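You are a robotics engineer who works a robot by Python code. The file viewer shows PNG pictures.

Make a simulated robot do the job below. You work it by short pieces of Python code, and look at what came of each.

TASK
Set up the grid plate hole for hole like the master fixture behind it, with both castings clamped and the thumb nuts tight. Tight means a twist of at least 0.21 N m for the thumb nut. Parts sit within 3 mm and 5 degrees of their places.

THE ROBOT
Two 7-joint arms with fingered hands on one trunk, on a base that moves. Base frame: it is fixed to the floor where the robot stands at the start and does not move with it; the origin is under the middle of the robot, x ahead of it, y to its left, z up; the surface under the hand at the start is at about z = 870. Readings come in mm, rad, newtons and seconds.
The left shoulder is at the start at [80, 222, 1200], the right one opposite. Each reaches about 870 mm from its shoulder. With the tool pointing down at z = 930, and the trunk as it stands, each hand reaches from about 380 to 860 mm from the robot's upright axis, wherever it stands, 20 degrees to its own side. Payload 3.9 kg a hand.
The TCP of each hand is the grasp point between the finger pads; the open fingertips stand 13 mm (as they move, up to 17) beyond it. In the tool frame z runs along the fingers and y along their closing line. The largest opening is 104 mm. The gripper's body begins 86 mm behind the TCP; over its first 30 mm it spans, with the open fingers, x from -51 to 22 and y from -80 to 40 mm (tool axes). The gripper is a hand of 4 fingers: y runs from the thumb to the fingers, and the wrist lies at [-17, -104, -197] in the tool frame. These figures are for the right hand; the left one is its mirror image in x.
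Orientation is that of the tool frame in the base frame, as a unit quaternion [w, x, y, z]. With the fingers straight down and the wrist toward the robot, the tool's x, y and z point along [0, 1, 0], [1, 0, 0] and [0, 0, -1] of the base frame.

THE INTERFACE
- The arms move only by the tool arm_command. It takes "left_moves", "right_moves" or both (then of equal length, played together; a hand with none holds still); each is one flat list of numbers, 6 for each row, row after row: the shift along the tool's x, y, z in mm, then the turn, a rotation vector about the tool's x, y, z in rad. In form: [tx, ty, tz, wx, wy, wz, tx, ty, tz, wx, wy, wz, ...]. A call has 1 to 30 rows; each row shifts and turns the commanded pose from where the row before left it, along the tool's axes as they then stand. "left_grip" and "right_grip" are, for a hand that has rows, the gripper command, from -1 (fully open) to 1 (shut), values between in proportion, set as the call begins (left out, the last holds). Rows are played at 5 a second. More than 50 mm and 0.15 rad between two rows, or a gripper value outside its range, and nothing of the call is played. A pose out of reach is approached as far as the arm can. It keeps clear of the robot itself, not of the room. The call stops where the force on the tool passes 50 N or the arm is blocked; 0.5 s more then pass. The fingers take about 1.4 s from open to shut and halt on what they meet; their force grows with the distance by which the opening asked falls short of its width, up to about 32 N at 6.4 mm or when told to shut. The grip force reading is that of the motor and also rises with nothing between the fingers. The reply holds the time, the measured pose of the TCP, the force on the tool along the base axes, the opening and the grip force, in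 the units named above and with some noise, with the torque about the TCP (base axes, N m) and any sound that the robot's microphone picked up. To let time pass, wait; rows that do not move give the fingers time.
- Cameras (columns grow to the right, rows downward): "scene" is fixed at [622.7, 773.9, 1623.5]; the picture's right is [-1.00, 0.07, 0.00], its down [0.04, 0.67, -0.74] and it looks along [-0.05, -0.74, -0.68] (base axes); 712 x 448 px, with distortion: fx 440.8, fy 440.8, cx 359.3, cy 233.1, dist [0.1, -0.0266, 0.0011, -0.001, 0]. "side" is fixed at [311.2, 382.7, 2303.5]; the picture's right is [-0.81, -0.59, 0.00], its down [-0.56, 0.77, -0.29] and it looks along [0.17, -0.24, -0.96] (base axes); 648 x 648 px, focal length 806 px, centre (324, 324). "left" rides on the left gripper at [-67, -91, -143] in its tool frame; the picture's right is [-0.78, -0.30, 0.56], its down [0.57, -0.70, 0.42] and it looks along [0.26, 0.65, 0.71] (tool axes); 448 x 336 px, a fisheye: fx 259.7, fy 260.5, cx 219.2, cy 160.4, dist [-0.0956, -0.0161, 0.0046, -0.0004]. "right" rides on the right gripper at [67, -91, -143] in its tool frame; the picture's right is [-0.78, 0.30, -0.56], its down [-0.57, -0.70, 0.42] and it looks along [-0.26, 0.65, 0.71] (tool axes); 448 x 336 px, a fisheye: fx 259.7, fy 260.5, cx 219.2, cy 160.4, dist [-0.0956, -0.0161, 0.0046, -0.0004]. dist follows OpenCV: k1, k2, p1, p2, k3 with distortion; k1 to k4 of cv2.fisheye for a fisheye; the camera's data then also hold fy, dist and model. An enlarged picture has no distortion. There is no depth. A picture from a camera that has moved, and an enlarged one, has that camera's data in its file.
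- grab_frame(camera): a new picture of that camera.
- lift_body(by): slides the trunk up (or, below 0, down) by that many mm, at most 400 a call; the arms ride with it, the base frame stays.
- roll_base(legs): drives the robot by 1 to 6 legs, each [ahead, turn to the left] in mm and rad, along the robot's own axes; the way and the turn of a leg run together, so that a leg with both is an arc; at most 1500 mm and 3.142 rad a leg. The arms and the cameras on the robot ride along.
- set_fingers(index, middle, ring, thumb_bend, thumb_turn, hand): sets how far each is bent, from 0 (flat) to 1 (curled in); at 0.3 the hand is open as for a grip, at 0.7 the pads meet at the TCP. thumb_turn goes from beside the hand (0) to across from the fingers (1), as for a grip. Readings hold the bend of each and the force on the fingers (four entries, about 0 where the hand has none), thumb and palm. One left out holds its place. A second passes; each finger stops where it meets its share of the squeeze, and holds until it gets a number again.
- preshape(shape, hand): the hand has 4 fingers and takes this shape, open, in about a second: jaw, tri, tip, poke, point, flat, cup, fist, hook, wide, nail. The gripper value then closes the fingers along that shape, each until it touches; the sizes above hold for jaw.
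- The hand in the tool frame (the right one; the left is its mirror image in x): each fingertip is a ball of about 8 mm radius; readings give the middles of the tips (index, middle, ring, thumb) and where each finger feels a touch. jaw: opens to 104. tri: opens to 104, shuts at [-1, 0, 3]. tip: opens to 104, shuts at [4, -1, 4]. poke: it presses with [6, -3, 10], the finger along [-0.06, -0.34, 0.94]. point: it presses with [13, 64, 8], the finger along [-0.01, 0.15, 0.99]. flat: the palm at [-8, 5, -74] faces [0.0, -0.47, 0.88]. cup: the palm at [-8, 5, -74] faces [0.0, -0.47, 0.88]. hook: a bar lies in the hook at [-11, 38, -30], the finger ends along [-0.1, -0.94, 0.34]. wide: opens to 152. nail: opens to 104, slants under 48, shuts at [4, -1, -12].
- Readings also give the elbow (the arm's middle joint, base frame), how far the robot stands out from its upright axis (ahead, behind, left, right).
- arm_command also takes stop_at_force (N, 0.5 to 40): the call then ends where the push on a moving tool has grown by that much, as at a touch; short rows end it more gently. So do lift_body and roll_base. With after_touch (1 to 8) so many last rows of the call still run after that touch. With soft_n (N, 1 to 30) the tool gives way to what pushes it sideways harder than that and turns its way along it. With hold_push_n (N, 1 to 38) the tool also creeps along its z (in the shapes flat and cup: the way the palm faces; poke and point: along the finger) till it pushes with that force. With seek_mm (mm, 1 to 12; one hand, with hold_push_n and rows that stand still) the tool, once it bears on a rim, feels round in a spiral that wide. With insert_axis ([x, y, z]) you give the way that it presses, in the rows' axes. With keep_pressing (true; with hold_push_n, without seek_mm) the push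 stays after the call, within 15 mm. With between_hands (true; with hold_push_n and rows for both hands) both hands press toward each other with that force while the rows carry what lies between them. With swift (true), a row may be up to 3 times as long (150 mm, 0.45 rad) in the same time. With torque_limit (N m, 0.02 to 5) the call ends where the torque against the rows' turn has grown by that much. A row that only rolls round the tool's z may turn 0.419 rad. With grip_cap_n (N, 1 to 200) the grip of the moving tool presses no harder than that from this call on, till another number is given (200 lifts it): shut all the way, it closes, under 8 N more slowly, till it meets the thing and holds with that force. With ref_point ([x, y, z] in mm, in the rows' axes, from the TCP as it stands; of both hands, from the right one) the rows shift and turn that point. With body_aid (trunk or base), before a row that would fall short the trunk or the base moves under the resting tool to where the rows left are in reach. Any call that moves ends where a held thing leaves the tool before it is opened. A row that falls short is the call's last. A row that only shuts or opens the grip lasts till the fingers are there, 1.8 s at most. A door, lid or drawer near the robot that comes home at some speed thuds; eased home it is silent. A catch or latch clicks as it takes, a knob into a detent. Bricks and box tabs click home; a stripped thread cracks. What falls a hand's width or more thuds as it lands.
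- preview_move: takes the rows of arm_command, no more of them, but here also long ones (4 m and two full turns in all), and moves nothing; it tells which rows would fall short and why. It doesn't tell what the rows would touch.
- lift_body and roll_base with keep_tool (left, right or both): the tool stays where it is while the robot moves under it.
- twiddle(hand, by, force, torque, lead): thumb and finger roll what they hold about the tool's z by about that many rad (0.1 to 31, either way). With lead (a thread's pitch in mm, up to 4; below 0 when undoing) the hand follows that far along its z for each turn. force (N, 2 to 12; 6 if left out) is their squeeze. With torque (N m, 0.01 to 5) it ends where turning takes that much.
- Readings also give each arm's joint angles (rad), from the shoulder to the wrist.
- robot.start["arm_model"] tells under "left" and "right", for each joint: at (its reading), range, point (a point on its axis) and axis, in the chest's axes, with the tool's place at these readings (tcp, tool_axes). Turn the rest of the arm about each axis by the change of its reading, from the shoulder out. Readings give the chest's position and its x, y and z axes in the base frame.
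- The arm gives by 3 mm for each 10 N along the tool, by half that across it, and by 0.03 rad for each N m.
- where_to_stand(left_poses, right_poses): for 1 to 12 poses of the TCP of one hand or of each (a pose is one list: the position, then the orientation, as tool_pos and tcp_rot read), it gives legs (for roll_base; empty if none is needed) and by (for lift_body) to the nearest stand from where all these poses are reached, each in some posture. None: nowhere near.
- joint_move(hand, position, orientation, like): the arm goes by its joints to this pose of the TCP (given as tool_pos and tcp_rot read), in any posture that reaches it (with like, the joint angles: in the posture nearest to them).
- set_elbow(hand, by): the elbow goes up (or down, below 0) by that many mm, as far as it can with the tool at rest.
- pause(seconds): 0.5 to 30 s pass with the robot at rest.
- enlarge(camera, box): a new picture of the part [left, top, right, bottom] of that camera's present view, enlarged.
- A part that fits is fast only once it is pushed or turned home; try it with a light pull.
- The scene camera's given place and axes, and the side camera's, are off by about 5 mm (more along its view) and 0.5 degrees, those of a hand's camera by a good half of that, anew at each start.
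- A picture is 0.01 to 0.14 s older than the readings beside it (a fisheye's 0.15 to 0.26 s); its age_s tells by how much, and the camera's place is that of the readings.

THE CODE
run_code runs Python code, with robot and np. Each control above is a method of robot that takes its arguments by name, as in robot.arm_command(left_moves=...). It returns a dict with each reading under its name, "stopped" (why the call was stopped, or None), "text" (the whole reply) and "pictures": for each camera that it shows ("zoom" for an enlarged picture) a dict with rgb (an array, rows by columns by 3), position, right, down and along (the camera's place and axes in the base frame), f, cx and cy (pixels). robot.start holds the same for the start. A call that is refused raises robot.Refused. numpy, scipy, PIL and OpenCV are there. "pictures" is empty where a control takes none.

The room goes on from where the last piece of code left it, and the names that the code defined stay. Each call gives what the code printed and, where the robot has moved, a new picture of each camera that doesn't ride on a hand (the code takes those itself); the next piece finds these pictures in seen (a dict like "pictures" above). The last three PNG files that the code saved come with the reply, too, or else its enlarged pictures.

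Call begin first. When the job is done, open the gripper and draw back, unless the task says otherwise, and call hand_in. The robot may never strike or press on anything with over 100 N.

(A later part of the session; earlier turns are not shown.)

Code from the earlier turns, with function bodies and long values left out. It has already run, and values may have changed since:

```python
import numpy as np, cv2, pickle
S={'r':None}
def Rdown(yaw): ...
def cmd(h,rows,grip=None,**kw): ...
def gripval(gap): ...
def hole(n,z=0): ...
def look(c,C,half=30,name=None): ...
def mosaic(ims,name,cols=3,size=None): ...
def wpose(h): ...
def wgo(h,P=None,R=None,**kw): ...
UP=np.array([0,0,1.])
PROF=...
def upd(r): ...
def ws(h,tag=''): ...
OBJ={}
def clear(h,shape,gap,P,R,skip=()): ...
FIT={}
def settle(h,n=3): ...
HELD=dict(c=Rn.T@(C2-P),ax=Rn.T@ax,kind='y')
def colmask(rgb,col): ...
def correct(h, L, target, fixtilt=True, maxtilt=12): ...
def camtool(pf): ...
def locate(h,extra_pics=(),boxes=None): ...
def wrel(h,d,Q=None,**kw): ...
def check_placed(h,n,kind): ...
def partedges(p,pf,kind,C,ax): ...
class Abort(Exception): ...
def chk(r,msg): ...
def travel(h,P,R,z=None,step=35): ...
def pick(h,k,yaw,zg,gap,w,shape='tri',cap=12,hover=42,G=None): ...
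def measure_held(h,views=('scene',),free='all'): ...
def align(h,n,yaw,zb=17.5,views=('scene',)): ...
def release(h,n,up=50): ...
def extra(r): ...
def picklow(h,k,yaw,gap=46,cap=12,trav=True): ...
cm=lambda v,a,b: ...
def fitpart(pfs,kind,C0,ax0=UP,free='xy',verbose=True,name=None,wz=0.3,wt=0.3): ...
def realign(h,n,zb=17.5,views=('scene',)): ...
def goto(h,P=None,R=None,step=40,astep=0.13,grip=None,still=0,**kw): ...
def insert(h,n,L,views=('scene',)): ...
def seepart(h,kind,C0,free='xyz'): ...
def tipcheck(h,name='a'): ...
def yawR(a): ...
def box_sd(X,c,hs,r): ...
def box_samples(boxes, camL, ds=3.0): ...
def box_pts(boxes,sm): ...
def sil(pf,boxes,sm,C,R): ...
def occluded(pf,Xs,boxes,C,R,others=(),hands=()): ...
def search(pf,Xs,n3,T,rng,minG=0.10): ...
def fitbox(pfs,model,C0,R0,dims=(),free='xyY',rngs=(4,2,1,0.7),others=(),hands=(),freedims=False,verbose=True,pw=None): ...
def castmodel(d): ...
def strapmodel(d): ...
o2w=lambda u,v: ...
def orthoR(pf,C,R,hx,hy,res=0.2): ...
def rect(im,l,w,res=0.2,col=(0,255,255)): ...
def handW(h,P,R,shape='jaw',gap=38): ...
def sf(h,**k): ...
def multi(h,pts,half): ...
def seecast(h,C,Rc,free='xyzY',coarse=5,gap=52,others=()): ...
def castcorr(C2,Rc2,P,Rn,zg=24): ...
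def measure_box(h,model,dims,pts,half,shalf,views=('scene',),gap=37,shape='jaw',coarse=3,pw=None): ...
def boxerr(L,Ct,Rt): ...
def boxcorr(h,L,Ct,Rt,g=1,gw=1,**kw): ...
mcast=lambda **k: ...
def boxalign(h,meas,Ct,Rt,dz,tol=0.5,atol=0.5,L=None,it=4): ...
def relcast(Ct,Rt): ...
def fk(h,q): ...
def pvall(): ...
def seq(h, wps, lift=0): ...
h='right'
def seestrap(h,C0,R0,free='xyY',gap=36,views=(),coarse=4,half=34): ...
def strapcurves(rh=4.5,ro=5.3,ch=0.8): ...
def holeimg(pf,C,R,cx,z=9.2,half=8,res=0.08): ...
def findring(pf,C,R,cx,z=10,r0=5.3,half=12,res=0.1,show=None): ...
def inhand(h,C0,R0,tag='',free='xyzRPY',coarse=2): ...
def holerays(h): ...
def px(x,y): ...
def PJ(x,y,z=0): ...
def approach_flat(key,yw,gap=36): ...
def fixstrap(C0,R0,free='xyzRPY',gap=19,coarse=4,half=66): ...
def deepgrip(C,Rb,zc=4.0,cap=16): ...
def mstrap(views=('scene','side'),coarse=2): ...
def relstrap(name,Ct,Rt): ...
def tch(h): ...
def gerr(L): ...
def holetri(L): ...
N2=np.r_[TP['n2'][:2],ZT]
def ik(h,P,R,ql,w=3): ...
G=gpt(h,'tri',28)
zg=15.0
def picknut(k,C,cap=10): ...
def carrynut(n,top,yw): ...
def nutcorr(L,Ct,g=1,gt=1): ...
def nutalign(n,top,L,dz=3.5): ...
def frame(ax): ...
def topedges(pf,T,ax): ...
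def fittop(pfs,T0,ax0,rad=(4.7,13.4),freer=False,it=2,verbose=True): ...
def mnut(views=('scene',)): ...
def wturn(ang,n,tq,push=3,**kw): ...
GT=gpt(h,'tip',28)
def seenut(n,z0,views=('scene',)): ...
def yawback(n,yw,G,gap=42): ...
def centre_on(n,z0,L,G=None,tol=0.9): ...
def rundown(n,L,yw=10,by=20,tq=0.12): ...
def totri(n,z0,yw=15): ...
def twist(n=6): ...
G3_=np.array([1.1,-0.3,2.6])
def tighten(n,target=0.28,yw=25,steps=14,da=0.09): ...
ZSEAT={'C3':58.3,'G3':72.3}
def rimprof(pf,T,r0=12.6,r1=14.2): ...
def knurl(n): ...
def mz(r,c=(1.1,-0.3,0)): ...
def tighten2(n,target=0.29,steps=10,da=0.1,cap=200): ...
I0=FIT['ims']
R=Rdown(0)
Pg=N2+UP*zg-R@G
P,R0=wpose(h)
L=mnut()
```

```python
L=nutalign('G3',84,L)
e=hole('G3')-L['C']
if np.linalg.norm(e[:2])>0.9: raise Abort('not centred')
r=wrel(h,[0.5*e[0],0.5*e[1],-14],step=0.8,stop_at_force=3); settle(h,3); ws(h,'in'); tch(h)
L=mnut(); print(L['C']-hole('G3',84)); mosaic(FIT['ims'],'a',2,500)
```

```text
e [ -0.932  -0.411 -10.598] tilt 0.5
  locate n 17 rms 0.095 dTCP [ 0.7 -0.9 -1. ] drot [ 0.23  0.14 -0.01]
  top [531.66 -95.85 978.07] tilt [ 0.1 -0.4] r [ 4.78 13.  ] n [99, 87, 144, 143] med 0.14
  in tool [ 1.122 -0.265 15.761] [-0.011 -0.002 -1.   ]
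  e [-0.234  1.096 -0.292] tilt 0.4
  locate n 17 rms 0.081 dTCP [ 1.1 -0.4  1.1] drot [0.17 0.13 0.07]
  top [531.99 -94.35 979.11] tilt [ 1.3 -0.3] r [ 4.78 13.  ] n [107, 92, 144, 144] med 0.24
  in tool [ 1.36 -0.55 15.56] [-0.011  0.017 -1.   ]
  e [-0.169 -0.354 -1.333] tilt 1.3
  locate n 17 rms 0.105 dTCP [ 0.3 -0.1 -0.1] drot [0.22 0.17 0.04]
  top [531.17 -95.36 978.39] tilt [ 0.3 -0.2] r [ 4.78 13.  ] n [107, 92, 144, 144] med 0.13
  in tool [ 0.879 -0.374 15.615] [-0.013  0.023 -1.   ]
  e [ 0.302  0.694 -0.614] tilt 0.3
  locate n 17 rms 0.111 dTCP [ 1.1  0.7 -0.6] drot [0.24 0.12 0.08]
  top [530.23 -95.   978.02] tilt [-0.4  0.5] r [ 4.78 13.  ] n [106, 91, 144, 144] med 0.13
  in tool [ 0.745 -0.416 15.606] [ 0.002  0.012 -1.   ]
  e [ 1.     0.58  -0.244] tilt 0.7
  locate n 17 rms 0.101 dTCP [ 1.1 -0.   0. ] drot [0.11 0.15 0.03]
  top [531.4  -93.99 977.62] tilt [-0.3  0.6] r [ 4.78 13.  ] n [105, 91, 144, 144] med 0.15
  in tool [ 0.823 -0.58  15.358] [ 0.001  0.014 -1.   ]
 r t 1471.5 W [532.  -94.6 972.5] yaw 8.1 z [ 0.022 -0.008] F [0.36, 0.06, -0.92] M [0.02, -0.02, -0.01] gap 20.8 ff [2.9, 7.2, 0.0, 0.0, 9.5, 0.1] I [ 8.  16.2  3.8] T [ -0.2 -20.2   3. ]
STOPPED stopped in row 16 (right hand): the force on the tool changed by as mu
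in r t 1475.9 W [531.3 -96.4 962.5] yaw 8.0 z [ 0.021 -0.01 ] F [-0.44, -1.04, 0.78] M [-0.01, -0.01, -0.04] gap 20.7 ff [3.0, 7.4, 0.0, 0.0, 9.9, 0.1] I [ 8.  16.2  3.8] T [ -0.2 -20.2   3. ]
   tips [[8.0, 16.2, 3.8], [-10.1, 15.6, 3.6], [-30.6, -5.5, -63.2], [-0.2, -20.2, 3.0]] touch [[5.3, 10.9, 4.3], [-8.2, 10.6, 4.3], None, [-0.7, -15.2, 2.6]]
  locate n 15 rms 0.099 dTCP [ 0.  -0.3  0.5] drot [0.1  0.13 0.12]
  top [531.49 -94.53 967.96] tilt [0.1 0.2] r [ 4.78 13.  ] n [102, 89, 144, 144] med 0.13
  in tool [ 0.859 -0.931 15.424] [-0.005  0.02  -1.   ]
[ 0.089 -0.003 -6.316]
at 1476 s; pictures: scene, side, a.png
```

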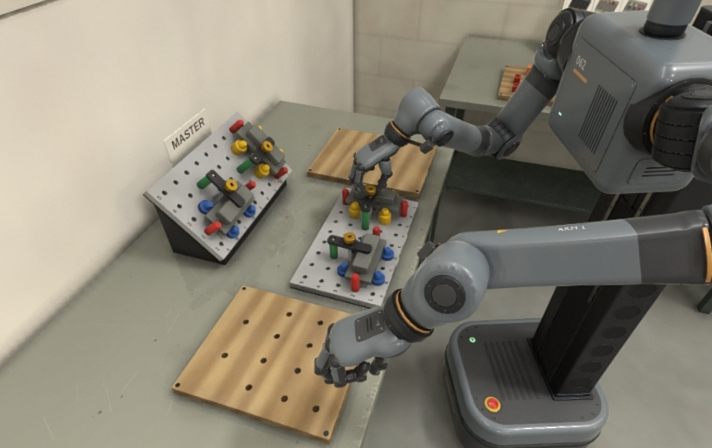

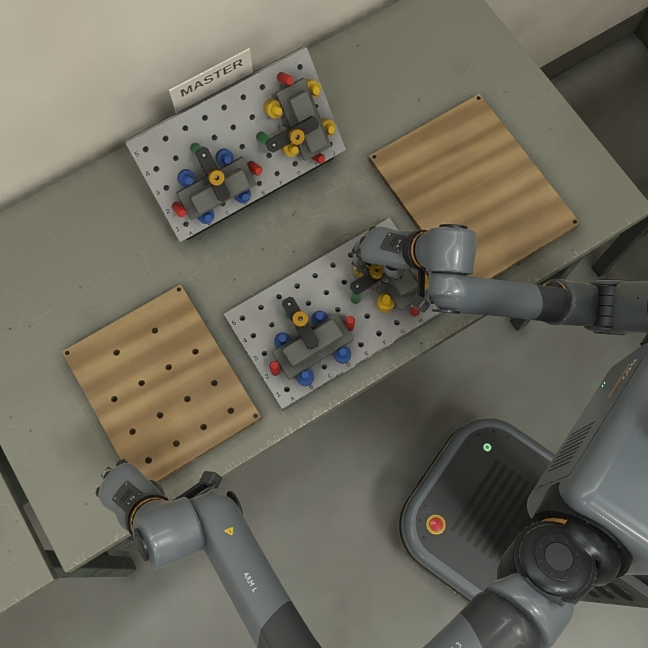

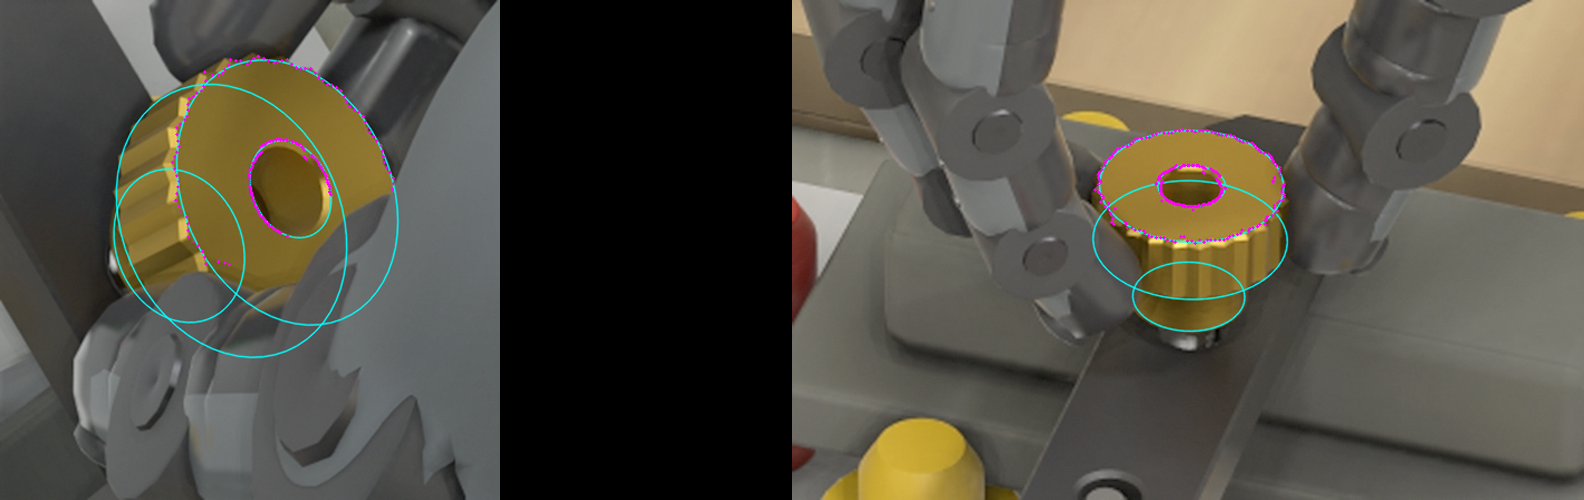

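```python
r=wturn(1.0,10,0.1); print(r['stopped']); settle(h,2); ws(h,'turned'); tch(h)
cmd(h,[[0]*6]*2,grip=gripval(42)); settle(h,1); ws(h,'open')
chk(wrel(h,[0,0,40],step=5,stop_at_force=4),'retreat')
R=Rdown(8); chk(wgo(h,hole('G3',93+36)-R@GT,R,step=10,astep=0.13),'back')
r=upd(robot.preshape(shape='tip',hand=h)); cmd(h,[[0]*6]*2,grip=gripval(40)); settle(h,2); ws(h); print(S['r']['right_elbow'],S['r']['right_joint angles'])
L=seenut('G3',77.6)
if np.linalg.norm((L['C']-hole('G3'))[:2])>1.2 or np.hypot(*L['ax'][:2])>0.04: mosaic(FIT['ims'],'a',2,500); raise Abort('nut off')
L,r=rundown('G3',L,yw=8,by=9); print(S['r']['right_elbow'])
```

```text
None
turned r t 1478.9 W [531.6 -96.9 962. ] yaw -49.1 z [ 0.016 -0.027] F [3.05, -1.67, 3.08] M [-0.01, -0.02, 0.0] gap 20.1 ff [4.9, 8.1, 0.0, 0.0, 8.4, 0.0] I [ 7.4 16.9  4.2] T [  0.5 -20.1   3.5]
   tips [[7.4, 16.9, 4.2], [-11.4, 16.9, 4.2], [-30.6, -5.5, -63.2], [0.5, -20.1, 3.5]] touch [[4.8, 11.8, 3.9], [-8.1, 11.8, 3.5], None, [-0.9, -13.6, 2.7]]
open r t 1481.6 W [532.4 -94.8 963. ] yaw -49.2 z [ 0.016 -0.027] F [0.21, 0.19, 0.16] M [0.0, -0.02, -0.01] gap 41.8 ff [0.0, 0.0, 0.1, 0.0, 0.0, 0.0] I [ 9.  28.8  3.9] T [ -0.1 -29.5   3.1]
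 r t 1489.3 W [ 532.7 -102.4 1001.9] yaw 8.2 z [ 0.009 -0.002] F [-0.29, 0.07, 0.09] M [-0.02, -0.01, 0.02] gap 39.9 ff [0.1, 0.1, 0.0, 0.1, 0.0, 0.1] I [ 9.2 25.8  3.8] T [ -0.6 -29.3   3.4]
[193.2, -298.6, 1009.0] [0.323, 0.333, -0.51, 2.131, 0.134, -1.648, 0.571]
  locate n 19 rms 0.061 dTCP [ 0.4 -0.2  0.6] drot [0.15 0.13 0.08]
  top [531.58 -94.46 967.83] tilt [-0.4  0.3] r [ 4.78 13.  ] n [144, 144, 144, 144] med 0.14
  nut rel [ 0.31  0.03 77.55] head mid in tool [ 7.86 -1.27 39.91]
  d [ -1.928   2.037 -36.72 ]
  locate n 15 rms 0.059 dTCP [ 1.7 -0.1 -0. ] drot [0.24 0.08 0.15]
  top [531.47 -94.56 967.75] tilt [0.2 0.1] r [ 4.78 13.  ] n [144, 144, 144, 144] med 0.13
  nut rel [ 0.01  0.03 77.47] head mid in tool [6.11 0.19 3.72]
  d [-0.262  0.55  -0.522]
  >> fingers rolled: 9.006 | strokes: 4
tw r t 1532.0 W [528.6 -94.3 965.7] yaw 32.4 z [-0.006  0.004] F [-0.13, 0.78, -0.21] M [0.02, -0.02, 0.05] gap 32.1 ff [0.0, 0.1, 0.1, 0.0, 0.0, 0.1] I [ 8.5 22.5  3.6] T [ -0.6 -24.5   3.3]
None 9.006 4
  locate n 15 rms 0.055 dTCP [ 0.7 -0.3  0. ] drot [ 0.21  0.13 -0.03]
  top [531.49 -94.6  966.07] tilt [0.1 0.1] r [ 4.78 13.  ] n [144, 144, 144, 144] med 0.12
  nut rel [ 0.06 -0.02 75.79] head mid in tool [ 7.47 -0.29  5.11]
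[183.9, -332.5, 1015.9]
at 1535 s; pictures: scene, side, a.png
```

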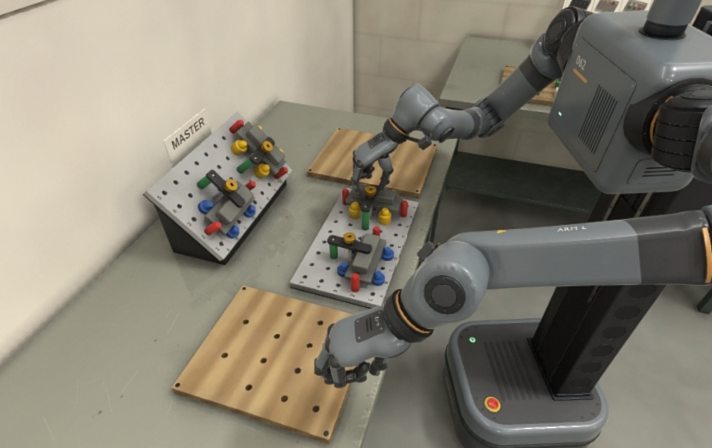

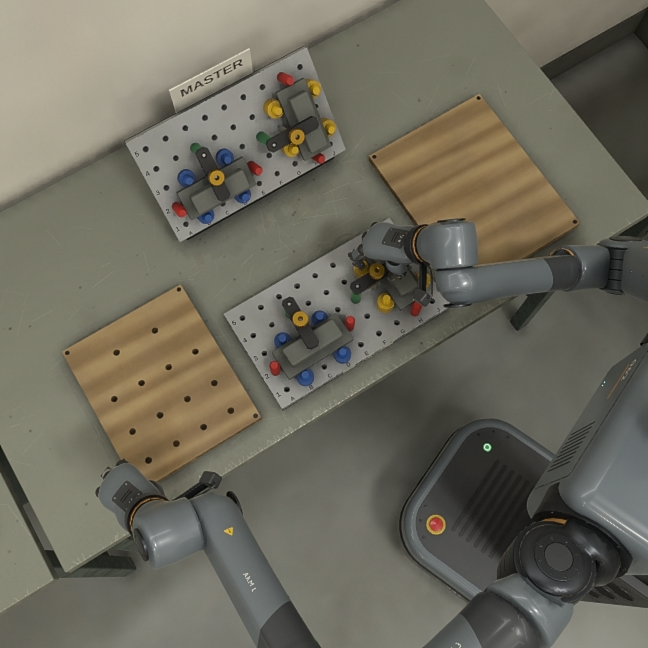

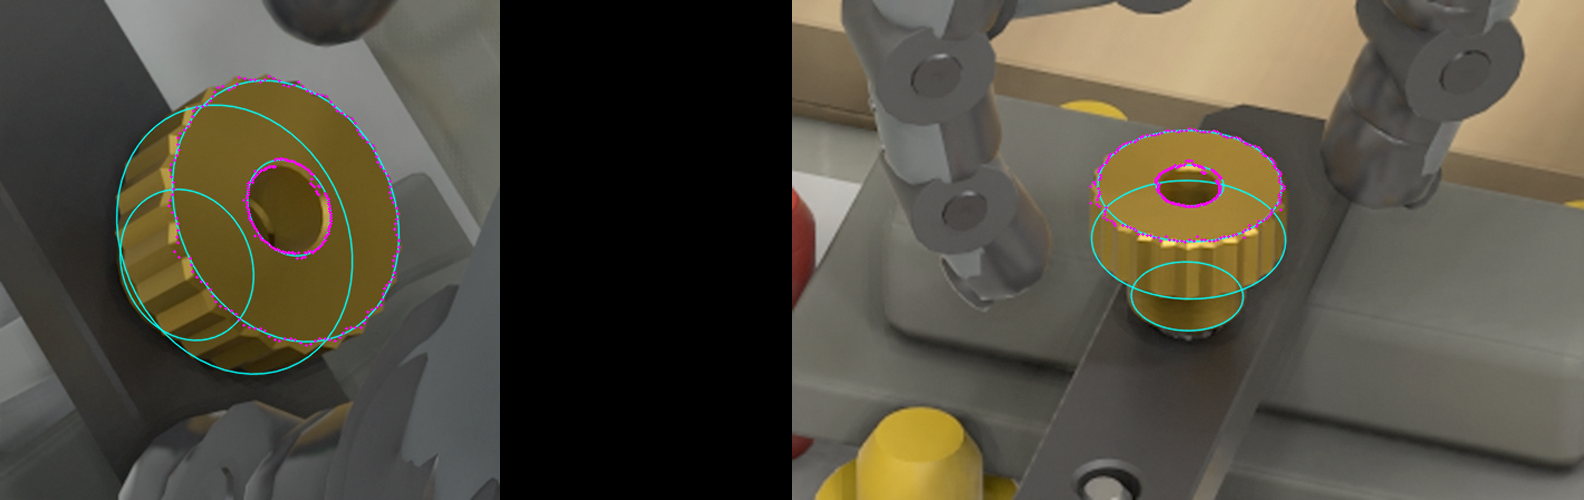

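```python
L,r=rundown('G3',L,yw=8,by=19); print(S['r']['right_elbow'])
```

```text
d [-0.945  1.878 -1.902]
  locate n 15 rms 0.060 dTCP [ 1.2 -1.6  0.4] drot [0.2  0.15 0.03]
  top [531.51 -94.59 966.08] tilt [0.1 0.1] r [ 4.78 13.  ] n [144, 144, 144, 144] med 0.12
  nut rel [ 0.08 -0.02 75.81] head mid in tool [4.87 0.25 3.62]
  d [-0.069 -0.639 -0.427]
  >> fingers rolled: 16.406 | strokes: 6
tw r t 1597.6 W [528.9 -95.5 960.9] yaw -33.2 z [0.017 0.013] F [0.61, -0.1, 0.14] M [0.0, 0.02, 0.01] gap 29.5 ff [0.0, 0.1, 0.0, 0.0, 0.0, 0.1] I [ 8.3 23.1  4.7] T [  0.  -24.1   3.4]
None 16.406 6
  locate n 15 rms 0.061 dTCP [-0.5 -0.4 -0. ] drot [0.28 0.18 0.12]
  top [531.46 -94.68 962.99] tilt [0.1 0.1] r [ 4.78 13.  ] n [144, 144, 144, 144] med 0.12
  nut rel [ 0.03 -0.1  72.71] head mid in tool [ 5.29 -0.17  3.36]
[184.8, -334.9, 1019.2]
at 1601 s; pictures: scene, side, a.png
```

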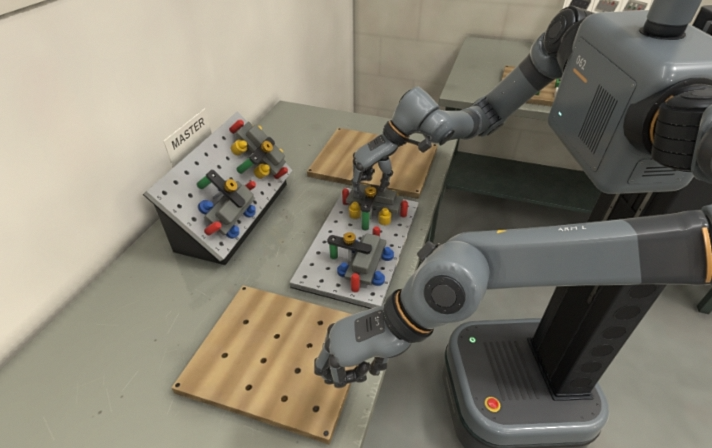

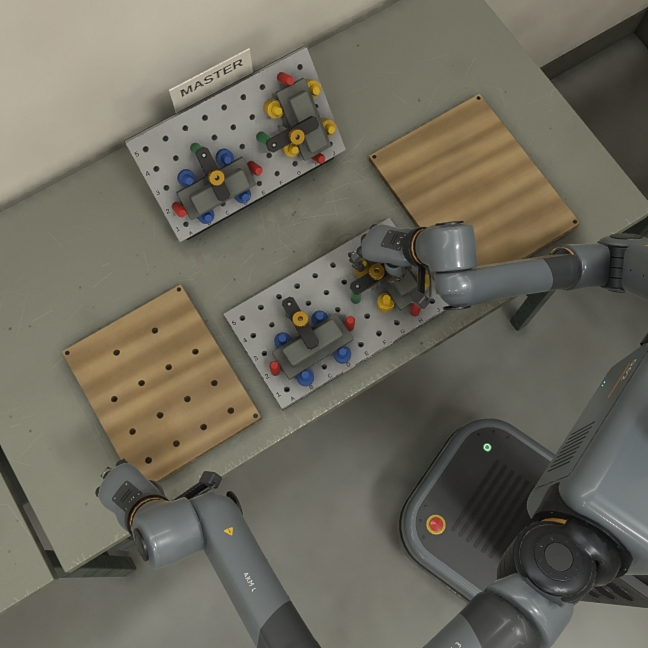

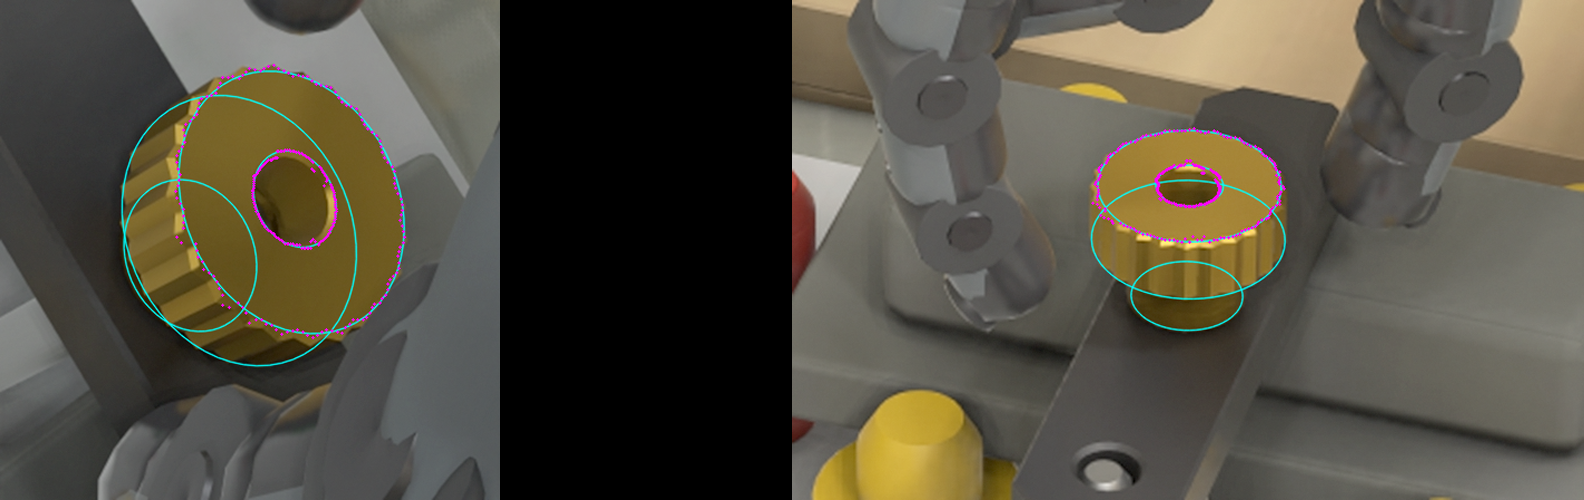

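```python
ZSEAT['G3']=72.3
L=totri('G3',72.7,yw=22); print('free',twist(4))
pf=tighten2('G3',target=0.29,steps=10)
mosaic([pf,look(h,hole('G3',86),35)],'a',2,450)
```

```text
locate n 16 rms 0.065 dTCP [ 0.8 -1.6 -1.1] drot [0.11 0.41 0.03]
  top [531.61 -94.7  963.01] tilt [-0.3  0.3] r [ 4.78 13.  ] n [144, 134, 144, 144] med 0.14
  nut rel [ 0.33 -0.19 72.74] head mid in tool [ 1.79  1.17 37.63]
  d [  0.585   1.313 -35.039]
  locate n 12 rms 0.072 dTCP [ 2.3 -0.   0.3] drot [0.18 0.29 0.14]
  top [531.59 -94.94 962.87] tilt [-0.1  0.2] r [ 4.78 13.  ] n [119, 112, 144, 144] med 0.13
  nut rel [ 0.23 -0.39 72.6 ] head mid in tool [ 0.39 -1.91  3.85]
  d [-1.443 -0.91  -1.241]
  locate n 10 rms 0.075 dTCP [ 1.3 -1.5 -0.2] drot [-0.05  0.47  0.15]
  top [531.66 -94.62 963.14] tilt [0.  0.1] r [ 4.78 13.  ] n [121, 114, 144, 144] med 0.14
  nut rel [ 0.27 -0.06 72.86] head mid in tool [ 0.19 -0.06  2.34]
  d [ 0.294 -0.729  0.251]
free (np.float64(0.0051229525450848315), np.float64(0.011180339887498949), array([0.065, 0.092, 0.005]))
knurl (np.float64(0.934957454357519), np.float64(0.06519770173114228))
shut r t 1615.3 W [528.6 -95.1 959.8] yaw 22.3 z [-0.005 -0.001] F [-3.2, -0.75, 0.25] M [0.01, 0.03, -0.03] gap 16.4 ff [13.7, 15.3, 0.1, 0.1, 29.9, 0.0] I [ 8.5 15.6  4.2] T [  0.1 -18.5   2.6]
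   tips [[8.5, 15.6, 4.2], [-10.7, 17.0, 3.5], [-29.5, -5.1, -64.1], [0.1, -18.5, 2.6]] touch [[5.3, 12.3, 4.4], [-8.5, 13.0, 3.5], None, [-1.0, -12.9, 2.8]]
0 yaw 16.9 T 0.031 0.021 nut +2.7 (2.7) amp 0.07 [-0.5   1.98  0.56] [15.6, 16.8, 0.0, 0.0, 29.6, 0.0] [  8.   15.7 -10.7  17.   -1.4 -18.2] None
1 yaw 11.0 T 0.051 0.022 nut +6.0 (8.7) amp 0.07 [1.07 2.57 0.13] [16.1, 17.0, 0.1, 0.1, 29.5, 0.1] [  8.   15.7 -10.7  17.   -1.4 -18.2] None
2 yaw 5.2 T 0.032 0.042 nut +7.0 (15.7) amp 0.09 [ 0.25  4.84 -1.05] [16.9, 16.4, 0.0, 0.1, 29.2, 0.1] [  8.   15.7 -10.7  17.   -1.4 -18.2] None
3 yaw -0.6 T 0.033 0.034 nut +7.5 (23.2) amp 0.08 [ 2.56  3.37 -0.07] [18.4, 16.8, 0.0, 0.0, 29.3, 0.1] [  8.   16.2 -10.7  17.    1.2 -17.4] None
4 yaw -6.2 T 0.052 0.053 nut +6.3 (29.4) amp 0.12 [2.17 2.85 0.35] [18.0, 16.4, 0.1, 0.1, 29.3, 0.0] [  8.   16.2 -10.7  17.    1.2 -17.4] None
5 yaw -11.8 T 0.054 0.043 nut +5.7 (35.1) amp 0.12 [2.79 2.22 0.24] [17.7, 17.1, 0.0, 0.0, 29.4, 0.0] [  8.   16.2 -10.7  17.    1.2 -17.4] None
6 yaw -17.7 T 0.042 0.054 nut +3.5 (38.6) amp 0.12 [3.37 4.71 0.74] [16.9, 17.9, 0.1, 0.0, 29.5, 0.0] [  8.   16.2 -10.7  17.   -1.2 -17.7] None
7 yaw -23.2 T 0.095 0.075 nut +6.7 (45.3) amp 0.15 [ 5.13  4.64 -0.14] [18.1, 17.6, 0.1, 0.0, 28.9, 0.0] [  8.   16.2 -11.8  18.5   0.  -18.4] None
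8 yaw -29.4 T 0.104 0.054 nut +9.0 (54.3) amp 0.14 [4.76 3.81 0.22] [18.7, 15.4, 0.0, 0.1, 27.9, 0.0] [  8.   16.2 -10.9  16.8   1.3 -17.4] None
9 yaw -34.9 T 0.094 0.084 nut +4.6 (58.9) amp 0.11 [5.2  5.2  0.61] [17.9, 17.0, 0.1, 0.0, 29.2, 0.0] [  8.   16.2 -10.9  16.8   0.5 -18.3] None
at 1627 s; pictures: scene, side, a.png
```

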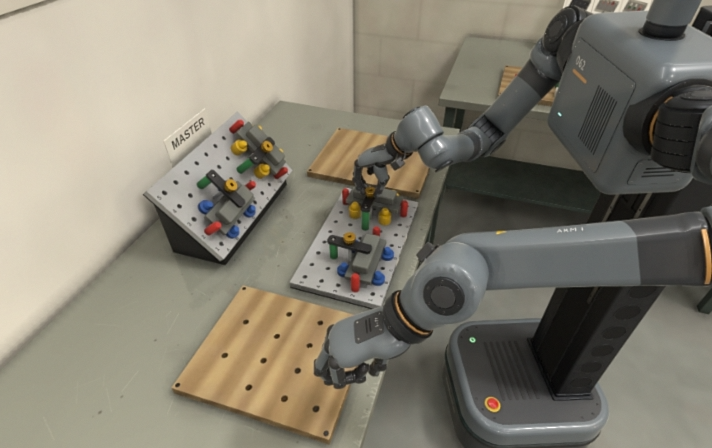

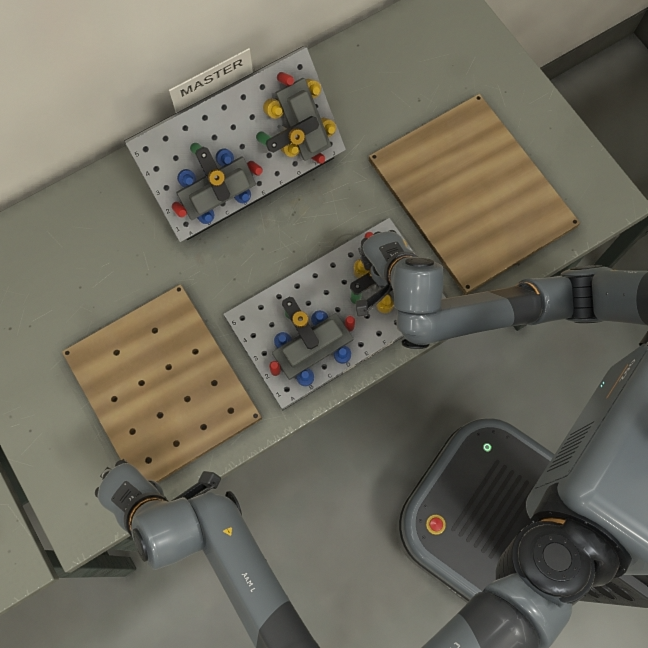

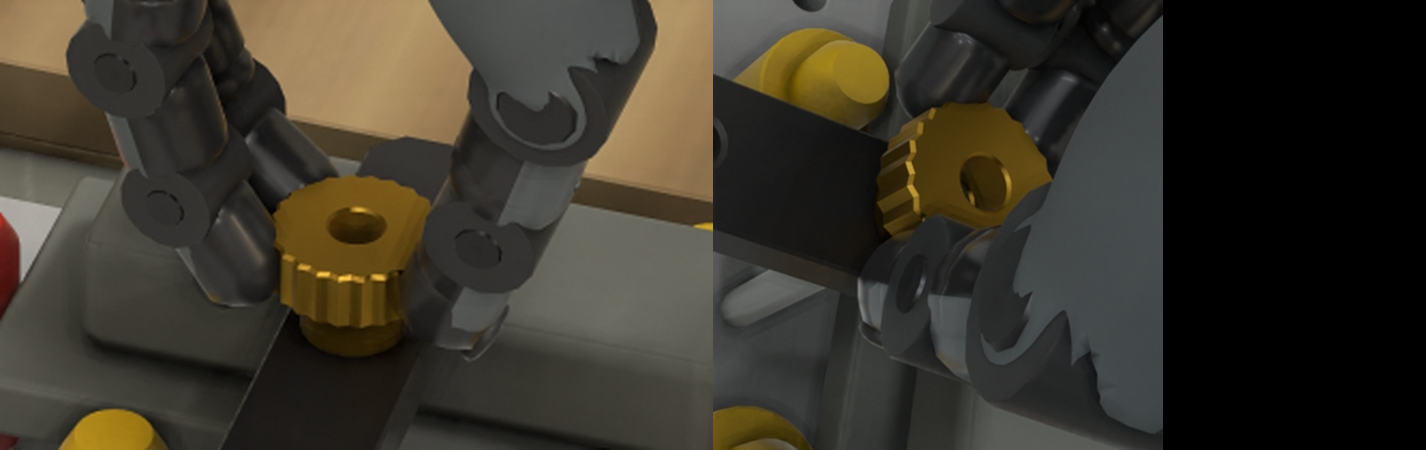

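```python
def stroke(n,yw=22,target=0.29,steps=10):
    yawback(n,yw,G3_); L=seenut(n,ZSEAT[n]+0.3); L=centre_on(n,ZSEAT[n]+0.3,L,G=G3_)
    pf=tighten2(n,target=target,steps=steps); mosaic([pf,look(h,hole(n,ZSEAT[n]+14),35)],'a',2,450)
stroke('G3')
```

```text
locate n 12 rms 0.069 dTCP [ 2.5 -1.  -0.2] drot [ 0.08  0.28 -0.02]
  top [531.61 -94.63 962.97] tilt [-0.2  0.3] r [ 4.78 13.  ] n [144, 124, 144, 144] med 0.10
  nut rel [ 0.28 -0.11 72.7 ] head mid in tool [ 2.36 -0.83  3.  ]
  d [-1.199  1.013 -0.393]
  locate n 11 rms 0.082 dTCP [ 0.6 -2.6  1. ] drot [0.18 0.33 0.06]
  top [531.56 -94.96 962.72] tilt [-0.2  0.3] r [ 4.78 13.  ] n [139, 121, 144, 144] med 0.10
  nut rel [ 0.25 -0.44 72.44] head mid in tool [ 1.59 -0.1   2.81]
  d [-0.19   0.901 -0.211]
  locate n 11 rms 0.076 dTCP [ 0.3 -2.1 -0.6] drot [0.1  0.34 0.05]
  top [531.58 -94.89 962.78] tilt [-0.1  0.2] r [ 4.78 13.  ] n [121, 114, 144, 144] med 0.12
  nut rel [ 0.22 -0.36 72.5 ] head mid in tool [ 0.68 -0.74  1.64]
  d [-0.442 -0.257  0.963]
knurl (np.float64(7.371202914255888), np.float64(0.08757482837155506))
shut r t 1635.7 W [530.1 -93.9 959.1] yaw 21.7 z [-0.007 -0.001] F [-1.39, -0.3, 0.25] M [0.0, 0.03, 0.0] gap 16.0 ff [14.9, 14.9, 0.1, 0.1, 29.6, 0.1] I [ 8.  15.   4.4] T [ -1.2 -19.9   2.8]
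   tips [[8.0, 15.0, 4.4], [-10.9, 16.5, 4.3], [-30.3, -4.7, -63.6], [-1.2, -19.9, 2.8]] touch [[6.0, 10.9, 3.8], [-10.0, 11.3, 3.9], None, [-0.7, -14.2, 2.9]]
0 yaw 16.2 T 0.118 0.019 nut +1.9 (1.9) amp 0.12 [-1.21 -0.25  0.21] [15.9, 15.4, 0.1, 0.1, 30.3, 0.0] [  8.   15.  -10.9  16.5  -2.5 -19.9] None
1 yaw 10.6 T 0.059 0.079 nut +7.5 (9.4) amp 0.12 [-0.9  -0.73  0.49] [17.5, 14.8, 0.0, 0.0, 30.2, 0.0] [  8.   15.  -10.9  16.5  -1.6 -18.7] None
2 yaw 4.9 T 0.096 0.076 nut +7.0 (16.4) amp 0.09 [-3.55  0.64 -0.4 ] [16.7, 14.2, 0.0, 0.1, 31.4, 0.0] [  8.   15.  -11.   14.7  -1.3 -20.7] None
3 yaw -0.9 T 0.108 0.138 nut +4.3 (20.7) amp 0.12 [-1.29 -0.89  0.18] [16.5, 15.9, 0.0, 0.0, 30.2, 0.0] [  8.   15.  -11.2  15.9  -1.  -19.4] None
4 yaw -6.4 T 0.113 0.121 nut +2.0 (22.6) amp 0.11 [0.72 0.55 0.07] [15.9, 17.9, 0.1, 0.0, 27.5, 0.1] [  8.   15.  -11.2  15.9   0.2 -18.7] None
5 yaw -12.3 T 0.173 0.134 nut +4.3 (26.9) amp 0.13 [ 3.25  1.2  -0.06] [16.9, 17.5, 0.0, 0.0, 27.3, 0.0] [  8.   15.  -10.7  16.4   0.2 -18.7] None
6 yaw -18.1 T 0.143 0.084 nut +7.4 (34.3) amp 0.13 [3.4  2.34 0.02] [17.1, 17.9, 0.0, 0.1, 28.6, 0.1] [  8.   15.  -10.7  16.4   1.  -18.1] None
7 yaw -23.7 T 0.182 0.173 nut +1.9 (36.2) amp 0.14 [ 3.06  4.24 -0.09] [17.6, 17.7, 0.0, 0.1, 28.9, 0.0] [  8.   15.  -10.7  16.4  -0.2 -18.3] None
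8 yaw -29.2 T 0.203 0.154 nut +5.0 (41.2) amp 0.16 [ 4.57  3.14 -0.42] [18.5, 17.6, 0.1, 0.0, 28.1, 0.1] [  8.   15.  -10.7  16.4  -0.2 -18.3] None
9 yaw -35.2 T 0.205 0.225 nut +6.7 (47.8) amp 0.15 [5.38 0.77 0.39] [19.1, 17.1, 0.1, 0.0, 27.1, 0.1] [  8.   15.  -10.7  16.4  -0.2 -18.3] None
at 1648 s; pictures: scene, side, a.png
```

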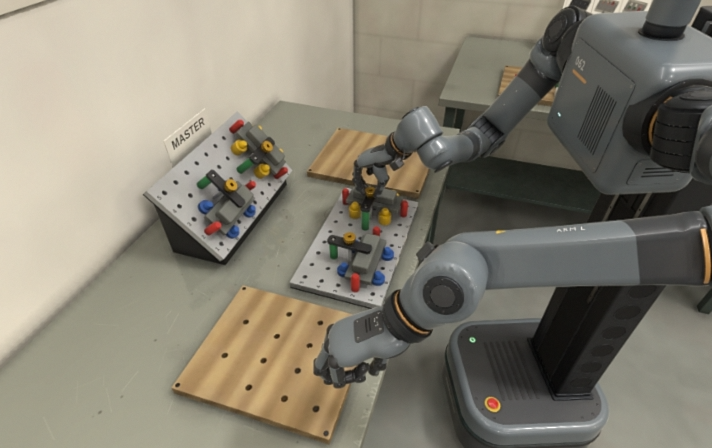

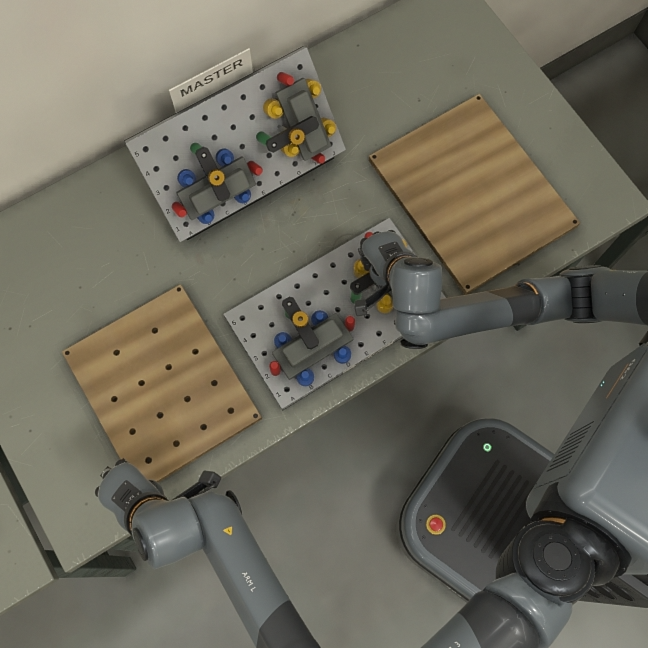

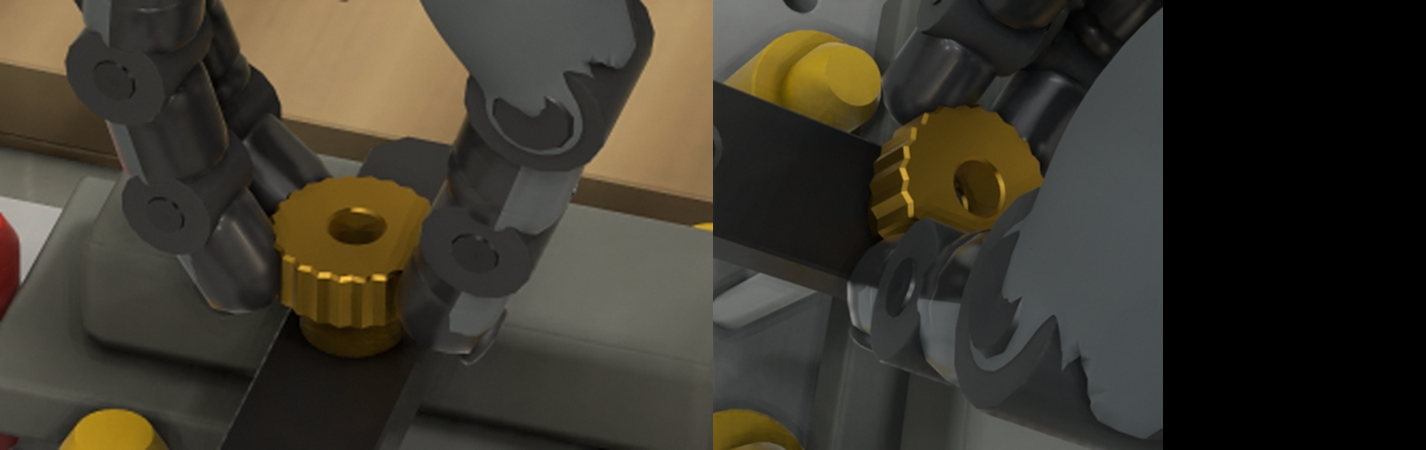

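```python
stroke('G3',target=0.30)
```

```text
locate n 12 rms 0.059 dTCP [ 0.2 -1.5 -1.2] drot [0.15 0.36 0.06]
  top [531.52 -94.58 962.9 ] tilt [ 0.  -0.1] r [ 4.78 13.  ] n [144, 142, 144, 144] med 0.12
  nut rel [ 0.13  0.05 72.62] head mid in tool [3.85 0.24 1.81]
  d [-0.648  2.731  0.775]
  locate n 12 rms 0.072 dTCP [ 2.1 -1.1  0.3] drot [ 0.05  0.37 -0.05]
  top [531.57 -94.66 962.86] tilt [-0.1  0.1] r [ 4.78 13.  ] n [143, 122, 144, 144] med 0.10
  nut rel [ 0.21 -0.08 72.58] head mid in tool [ 1.45 -0.3   2.52]
  d [-0.318  0.38   0.079]
knurl (np.float64(-7.429064989311843), np.float64(0.11393600425026573))
shut r t 1656.1 W [531.2 -96.4 960.3] yaw 21.7 z [-0.001 -0.006] F [0.36, 0.28, -0.1] M [0.0, -0.03, 0.03] gap 15.5 ff [16.4, 15.3, 0.0, 0.1, 29.7, 0.1] I [ 7.1 14.6  4.2] T [  0.4 -19.6   1.8]
   tips [[7.1, 14.6, 4.2], [-10.9, 14.9, 4.5], [-31.1, -4.8, -64.4], [0.4, -19.6, 1.8]] touch [[5.4, 11.1, 3.9], [-8.2, 10.9, 4.4], None, [0.1, -13.6, 1.8]]
0 yaw 16.3 T 0.099 0.149 nut +1.0 (1.0) amp 0.11 [-0.67  0.22  0.22] [16.9, 15.4, 0.1, 0.0, 30.7, 0.1] [  7.1  14.6 -10.9  14.9  -0.7 -19.8] None
1 yaw 10.5 T 0.192 0.211 nut +0.2 (1.2) amp 0.11 [ 0.1   2.58 -0.36] [17.3, 16.3, 0.0, 0.0, 28.5, 0.1] [  7.5  13.4 -11.9  15.8  -1.2 -19.8] None
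2 yaw 4.7 T 0.192 0.192 nut +8.0 (9.2) amp 0.13 [ 0.49  3.4  -0.32] [17.7, 16.4, 0.0, 0.1, 28.0, 0.1] [  7.5  13.4 -11.2  15.9   0.9 -18.8] None
3 yaw -0.7 T 0.223 0.192 nut +2.0 (11.3) amp 0.15 [1.2  2.42 0.06] [17.8, 17.8, 0.1, 0.1, 29.1, 0.0] [  7.5  13.4 -11.2  15.9   0.1 -19.2] None
4 yaw -6.4 T 0.263 0.263 nut +5.2 (16.5) amp 0.14 [2.33 5.03 0.43] [18.6, 17.7, 0.1, 0.1, 29.2, 0.1] [  7.5  13.4 -11.2  15.9   0.1 -19.2] None
5 yaw -12.3 T 0.274 0.283 nut +4.6 (21.0) amp 0.14 [2.48 4.92 0.11] [19.0, 17.4, 0.0, 0.0, 29.5, 0.1] [  7.5  13.4 -11.2  15.9  -1.1 -19.5] None
6 yaw -17.9 T 0.315 0.295 nut +5.1 (26.1) amp 0.15 [4.6  4.38 0.18] [19.7, 18.1, 0.0, 0.0, 28.3, 0.0] [  7.5  13.4 -10.2  16.8  -1.1 -19.5] None
at 1665 s; pictures: scene, side, a.png
```

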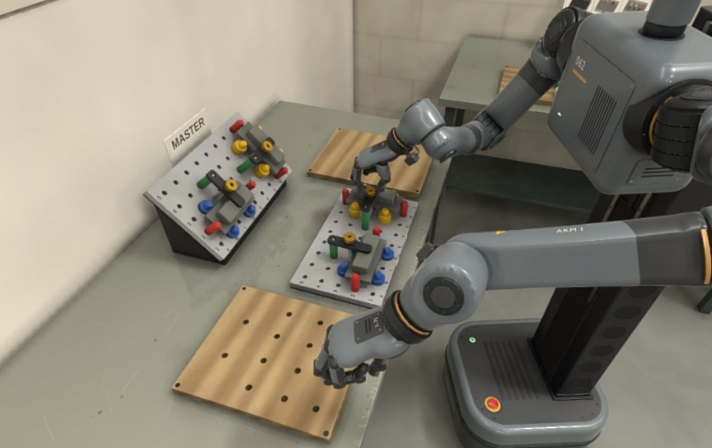

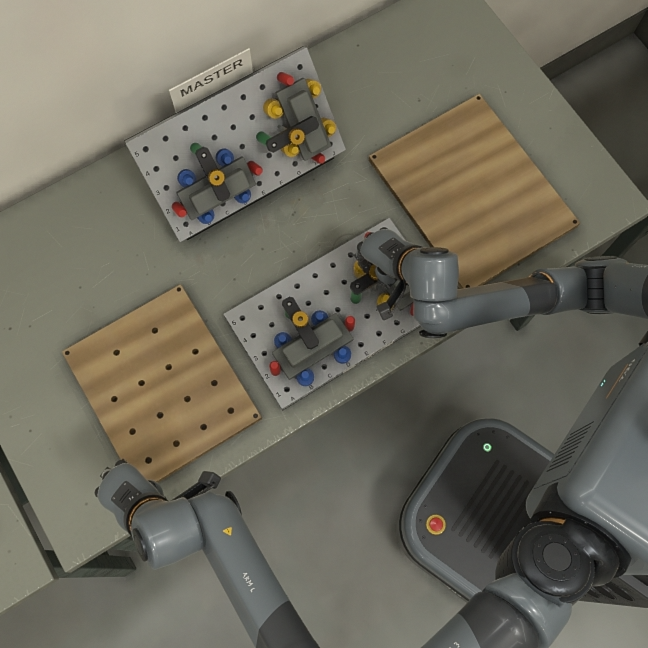

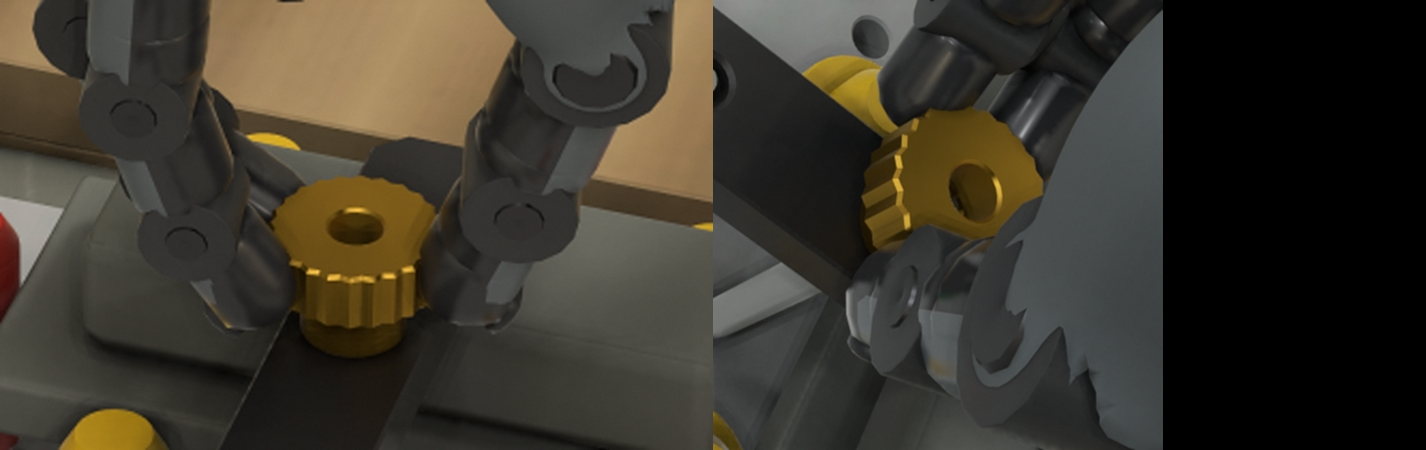

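```python
print(twist(2)); k=knurl('G3')[:2]; print(k)
cmd(h,[[0]*6]*3,grip=gripval(44)); settle(h,2); ws(h,'open'); print(knurl('G3')[:2])
chk(wrel(h,[0,0,45],step=6,stop_at_force=4),'retreat'); settle(h,2)
L=seenut('G3',72.4); print(knurl('G3')[:2], 'C3',knurl('C3')[:2]); I0=FIT['ims']
OBJ['nutG3']=('rev',hole('G3',72.4),PROF['yn'])
P,R0=wpose(h); chk(wgo(h,np.r_[P[:2],1050],Rdown(0),step=15),'up')
print(seq(h,[(np.array([500,-400,1080]),-15)]))
chk(wgo(h,np.array([500,-400,1080.]),Rdown(-15),step=30),'away'); ws(h)
mosaic([look('scene',hole('E3',25),150)],'a',1,900); mosaic([look('side',hole('E3',25),185)],'b',1,900)
```

```text
(np.float64(0.3055341478692156), np.float64(0.0), array([5.035, 3.69 , 0.355]))
(np.float64(-2.221693100358989), np.float64(0.14983692661997974))
open r t 1668.6 W [531.4 -93.7 960.8] yaw -17.9 z [ 0.003 -0.002] F [0.06, 0.3, 0.27] M [0.02, -0.02, -0.03] gap 45.3 ff [0.0, 0.0, 0.1, 0.0, 0.0, 0.0] I [10.  31.1  3.5] T [  0.2 -30.8   2.5]
(np.float64(-1.9012871409907672), np.float64(0.1505980719118947))
  locate n 15 rms 0.084 dTCP [-0.1  0.5 -0.2] drot [ 0.35 -0.13  0.1 ]
  top [531.5 -94.6 962.8] tilt [-0.   0.1] r [ 4.78 13.  ] n [144, 135, 144, 144] med 0.13
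  nut rel [ 0.12 -0.02 72.52] head mid in tool [ 0.58  1.07 47.98]
(np.float64(-1.9184645563858274), np.float64(0.15902943841842895)) C3 (np.float64(-7.025736352235174), np.float64(0.17188649511427587))
1 rows: every row is in reach
 r t 1675.2 W [ 499.6 -399.8 1079.5] yaw -15.1 z [-0.007  0.005] F [0.3, -0.1, 0.0] M [-0.03, 0.0, 0.01] gap 45.0 ff [0.0, 0.0, 0.1, 0.0, 0.1, 0.0] I [10.  31.1  3.5] T [  0.2 -30.8   2.5]
at 1675 s; pictures: scene, side, a.png, b.png
```

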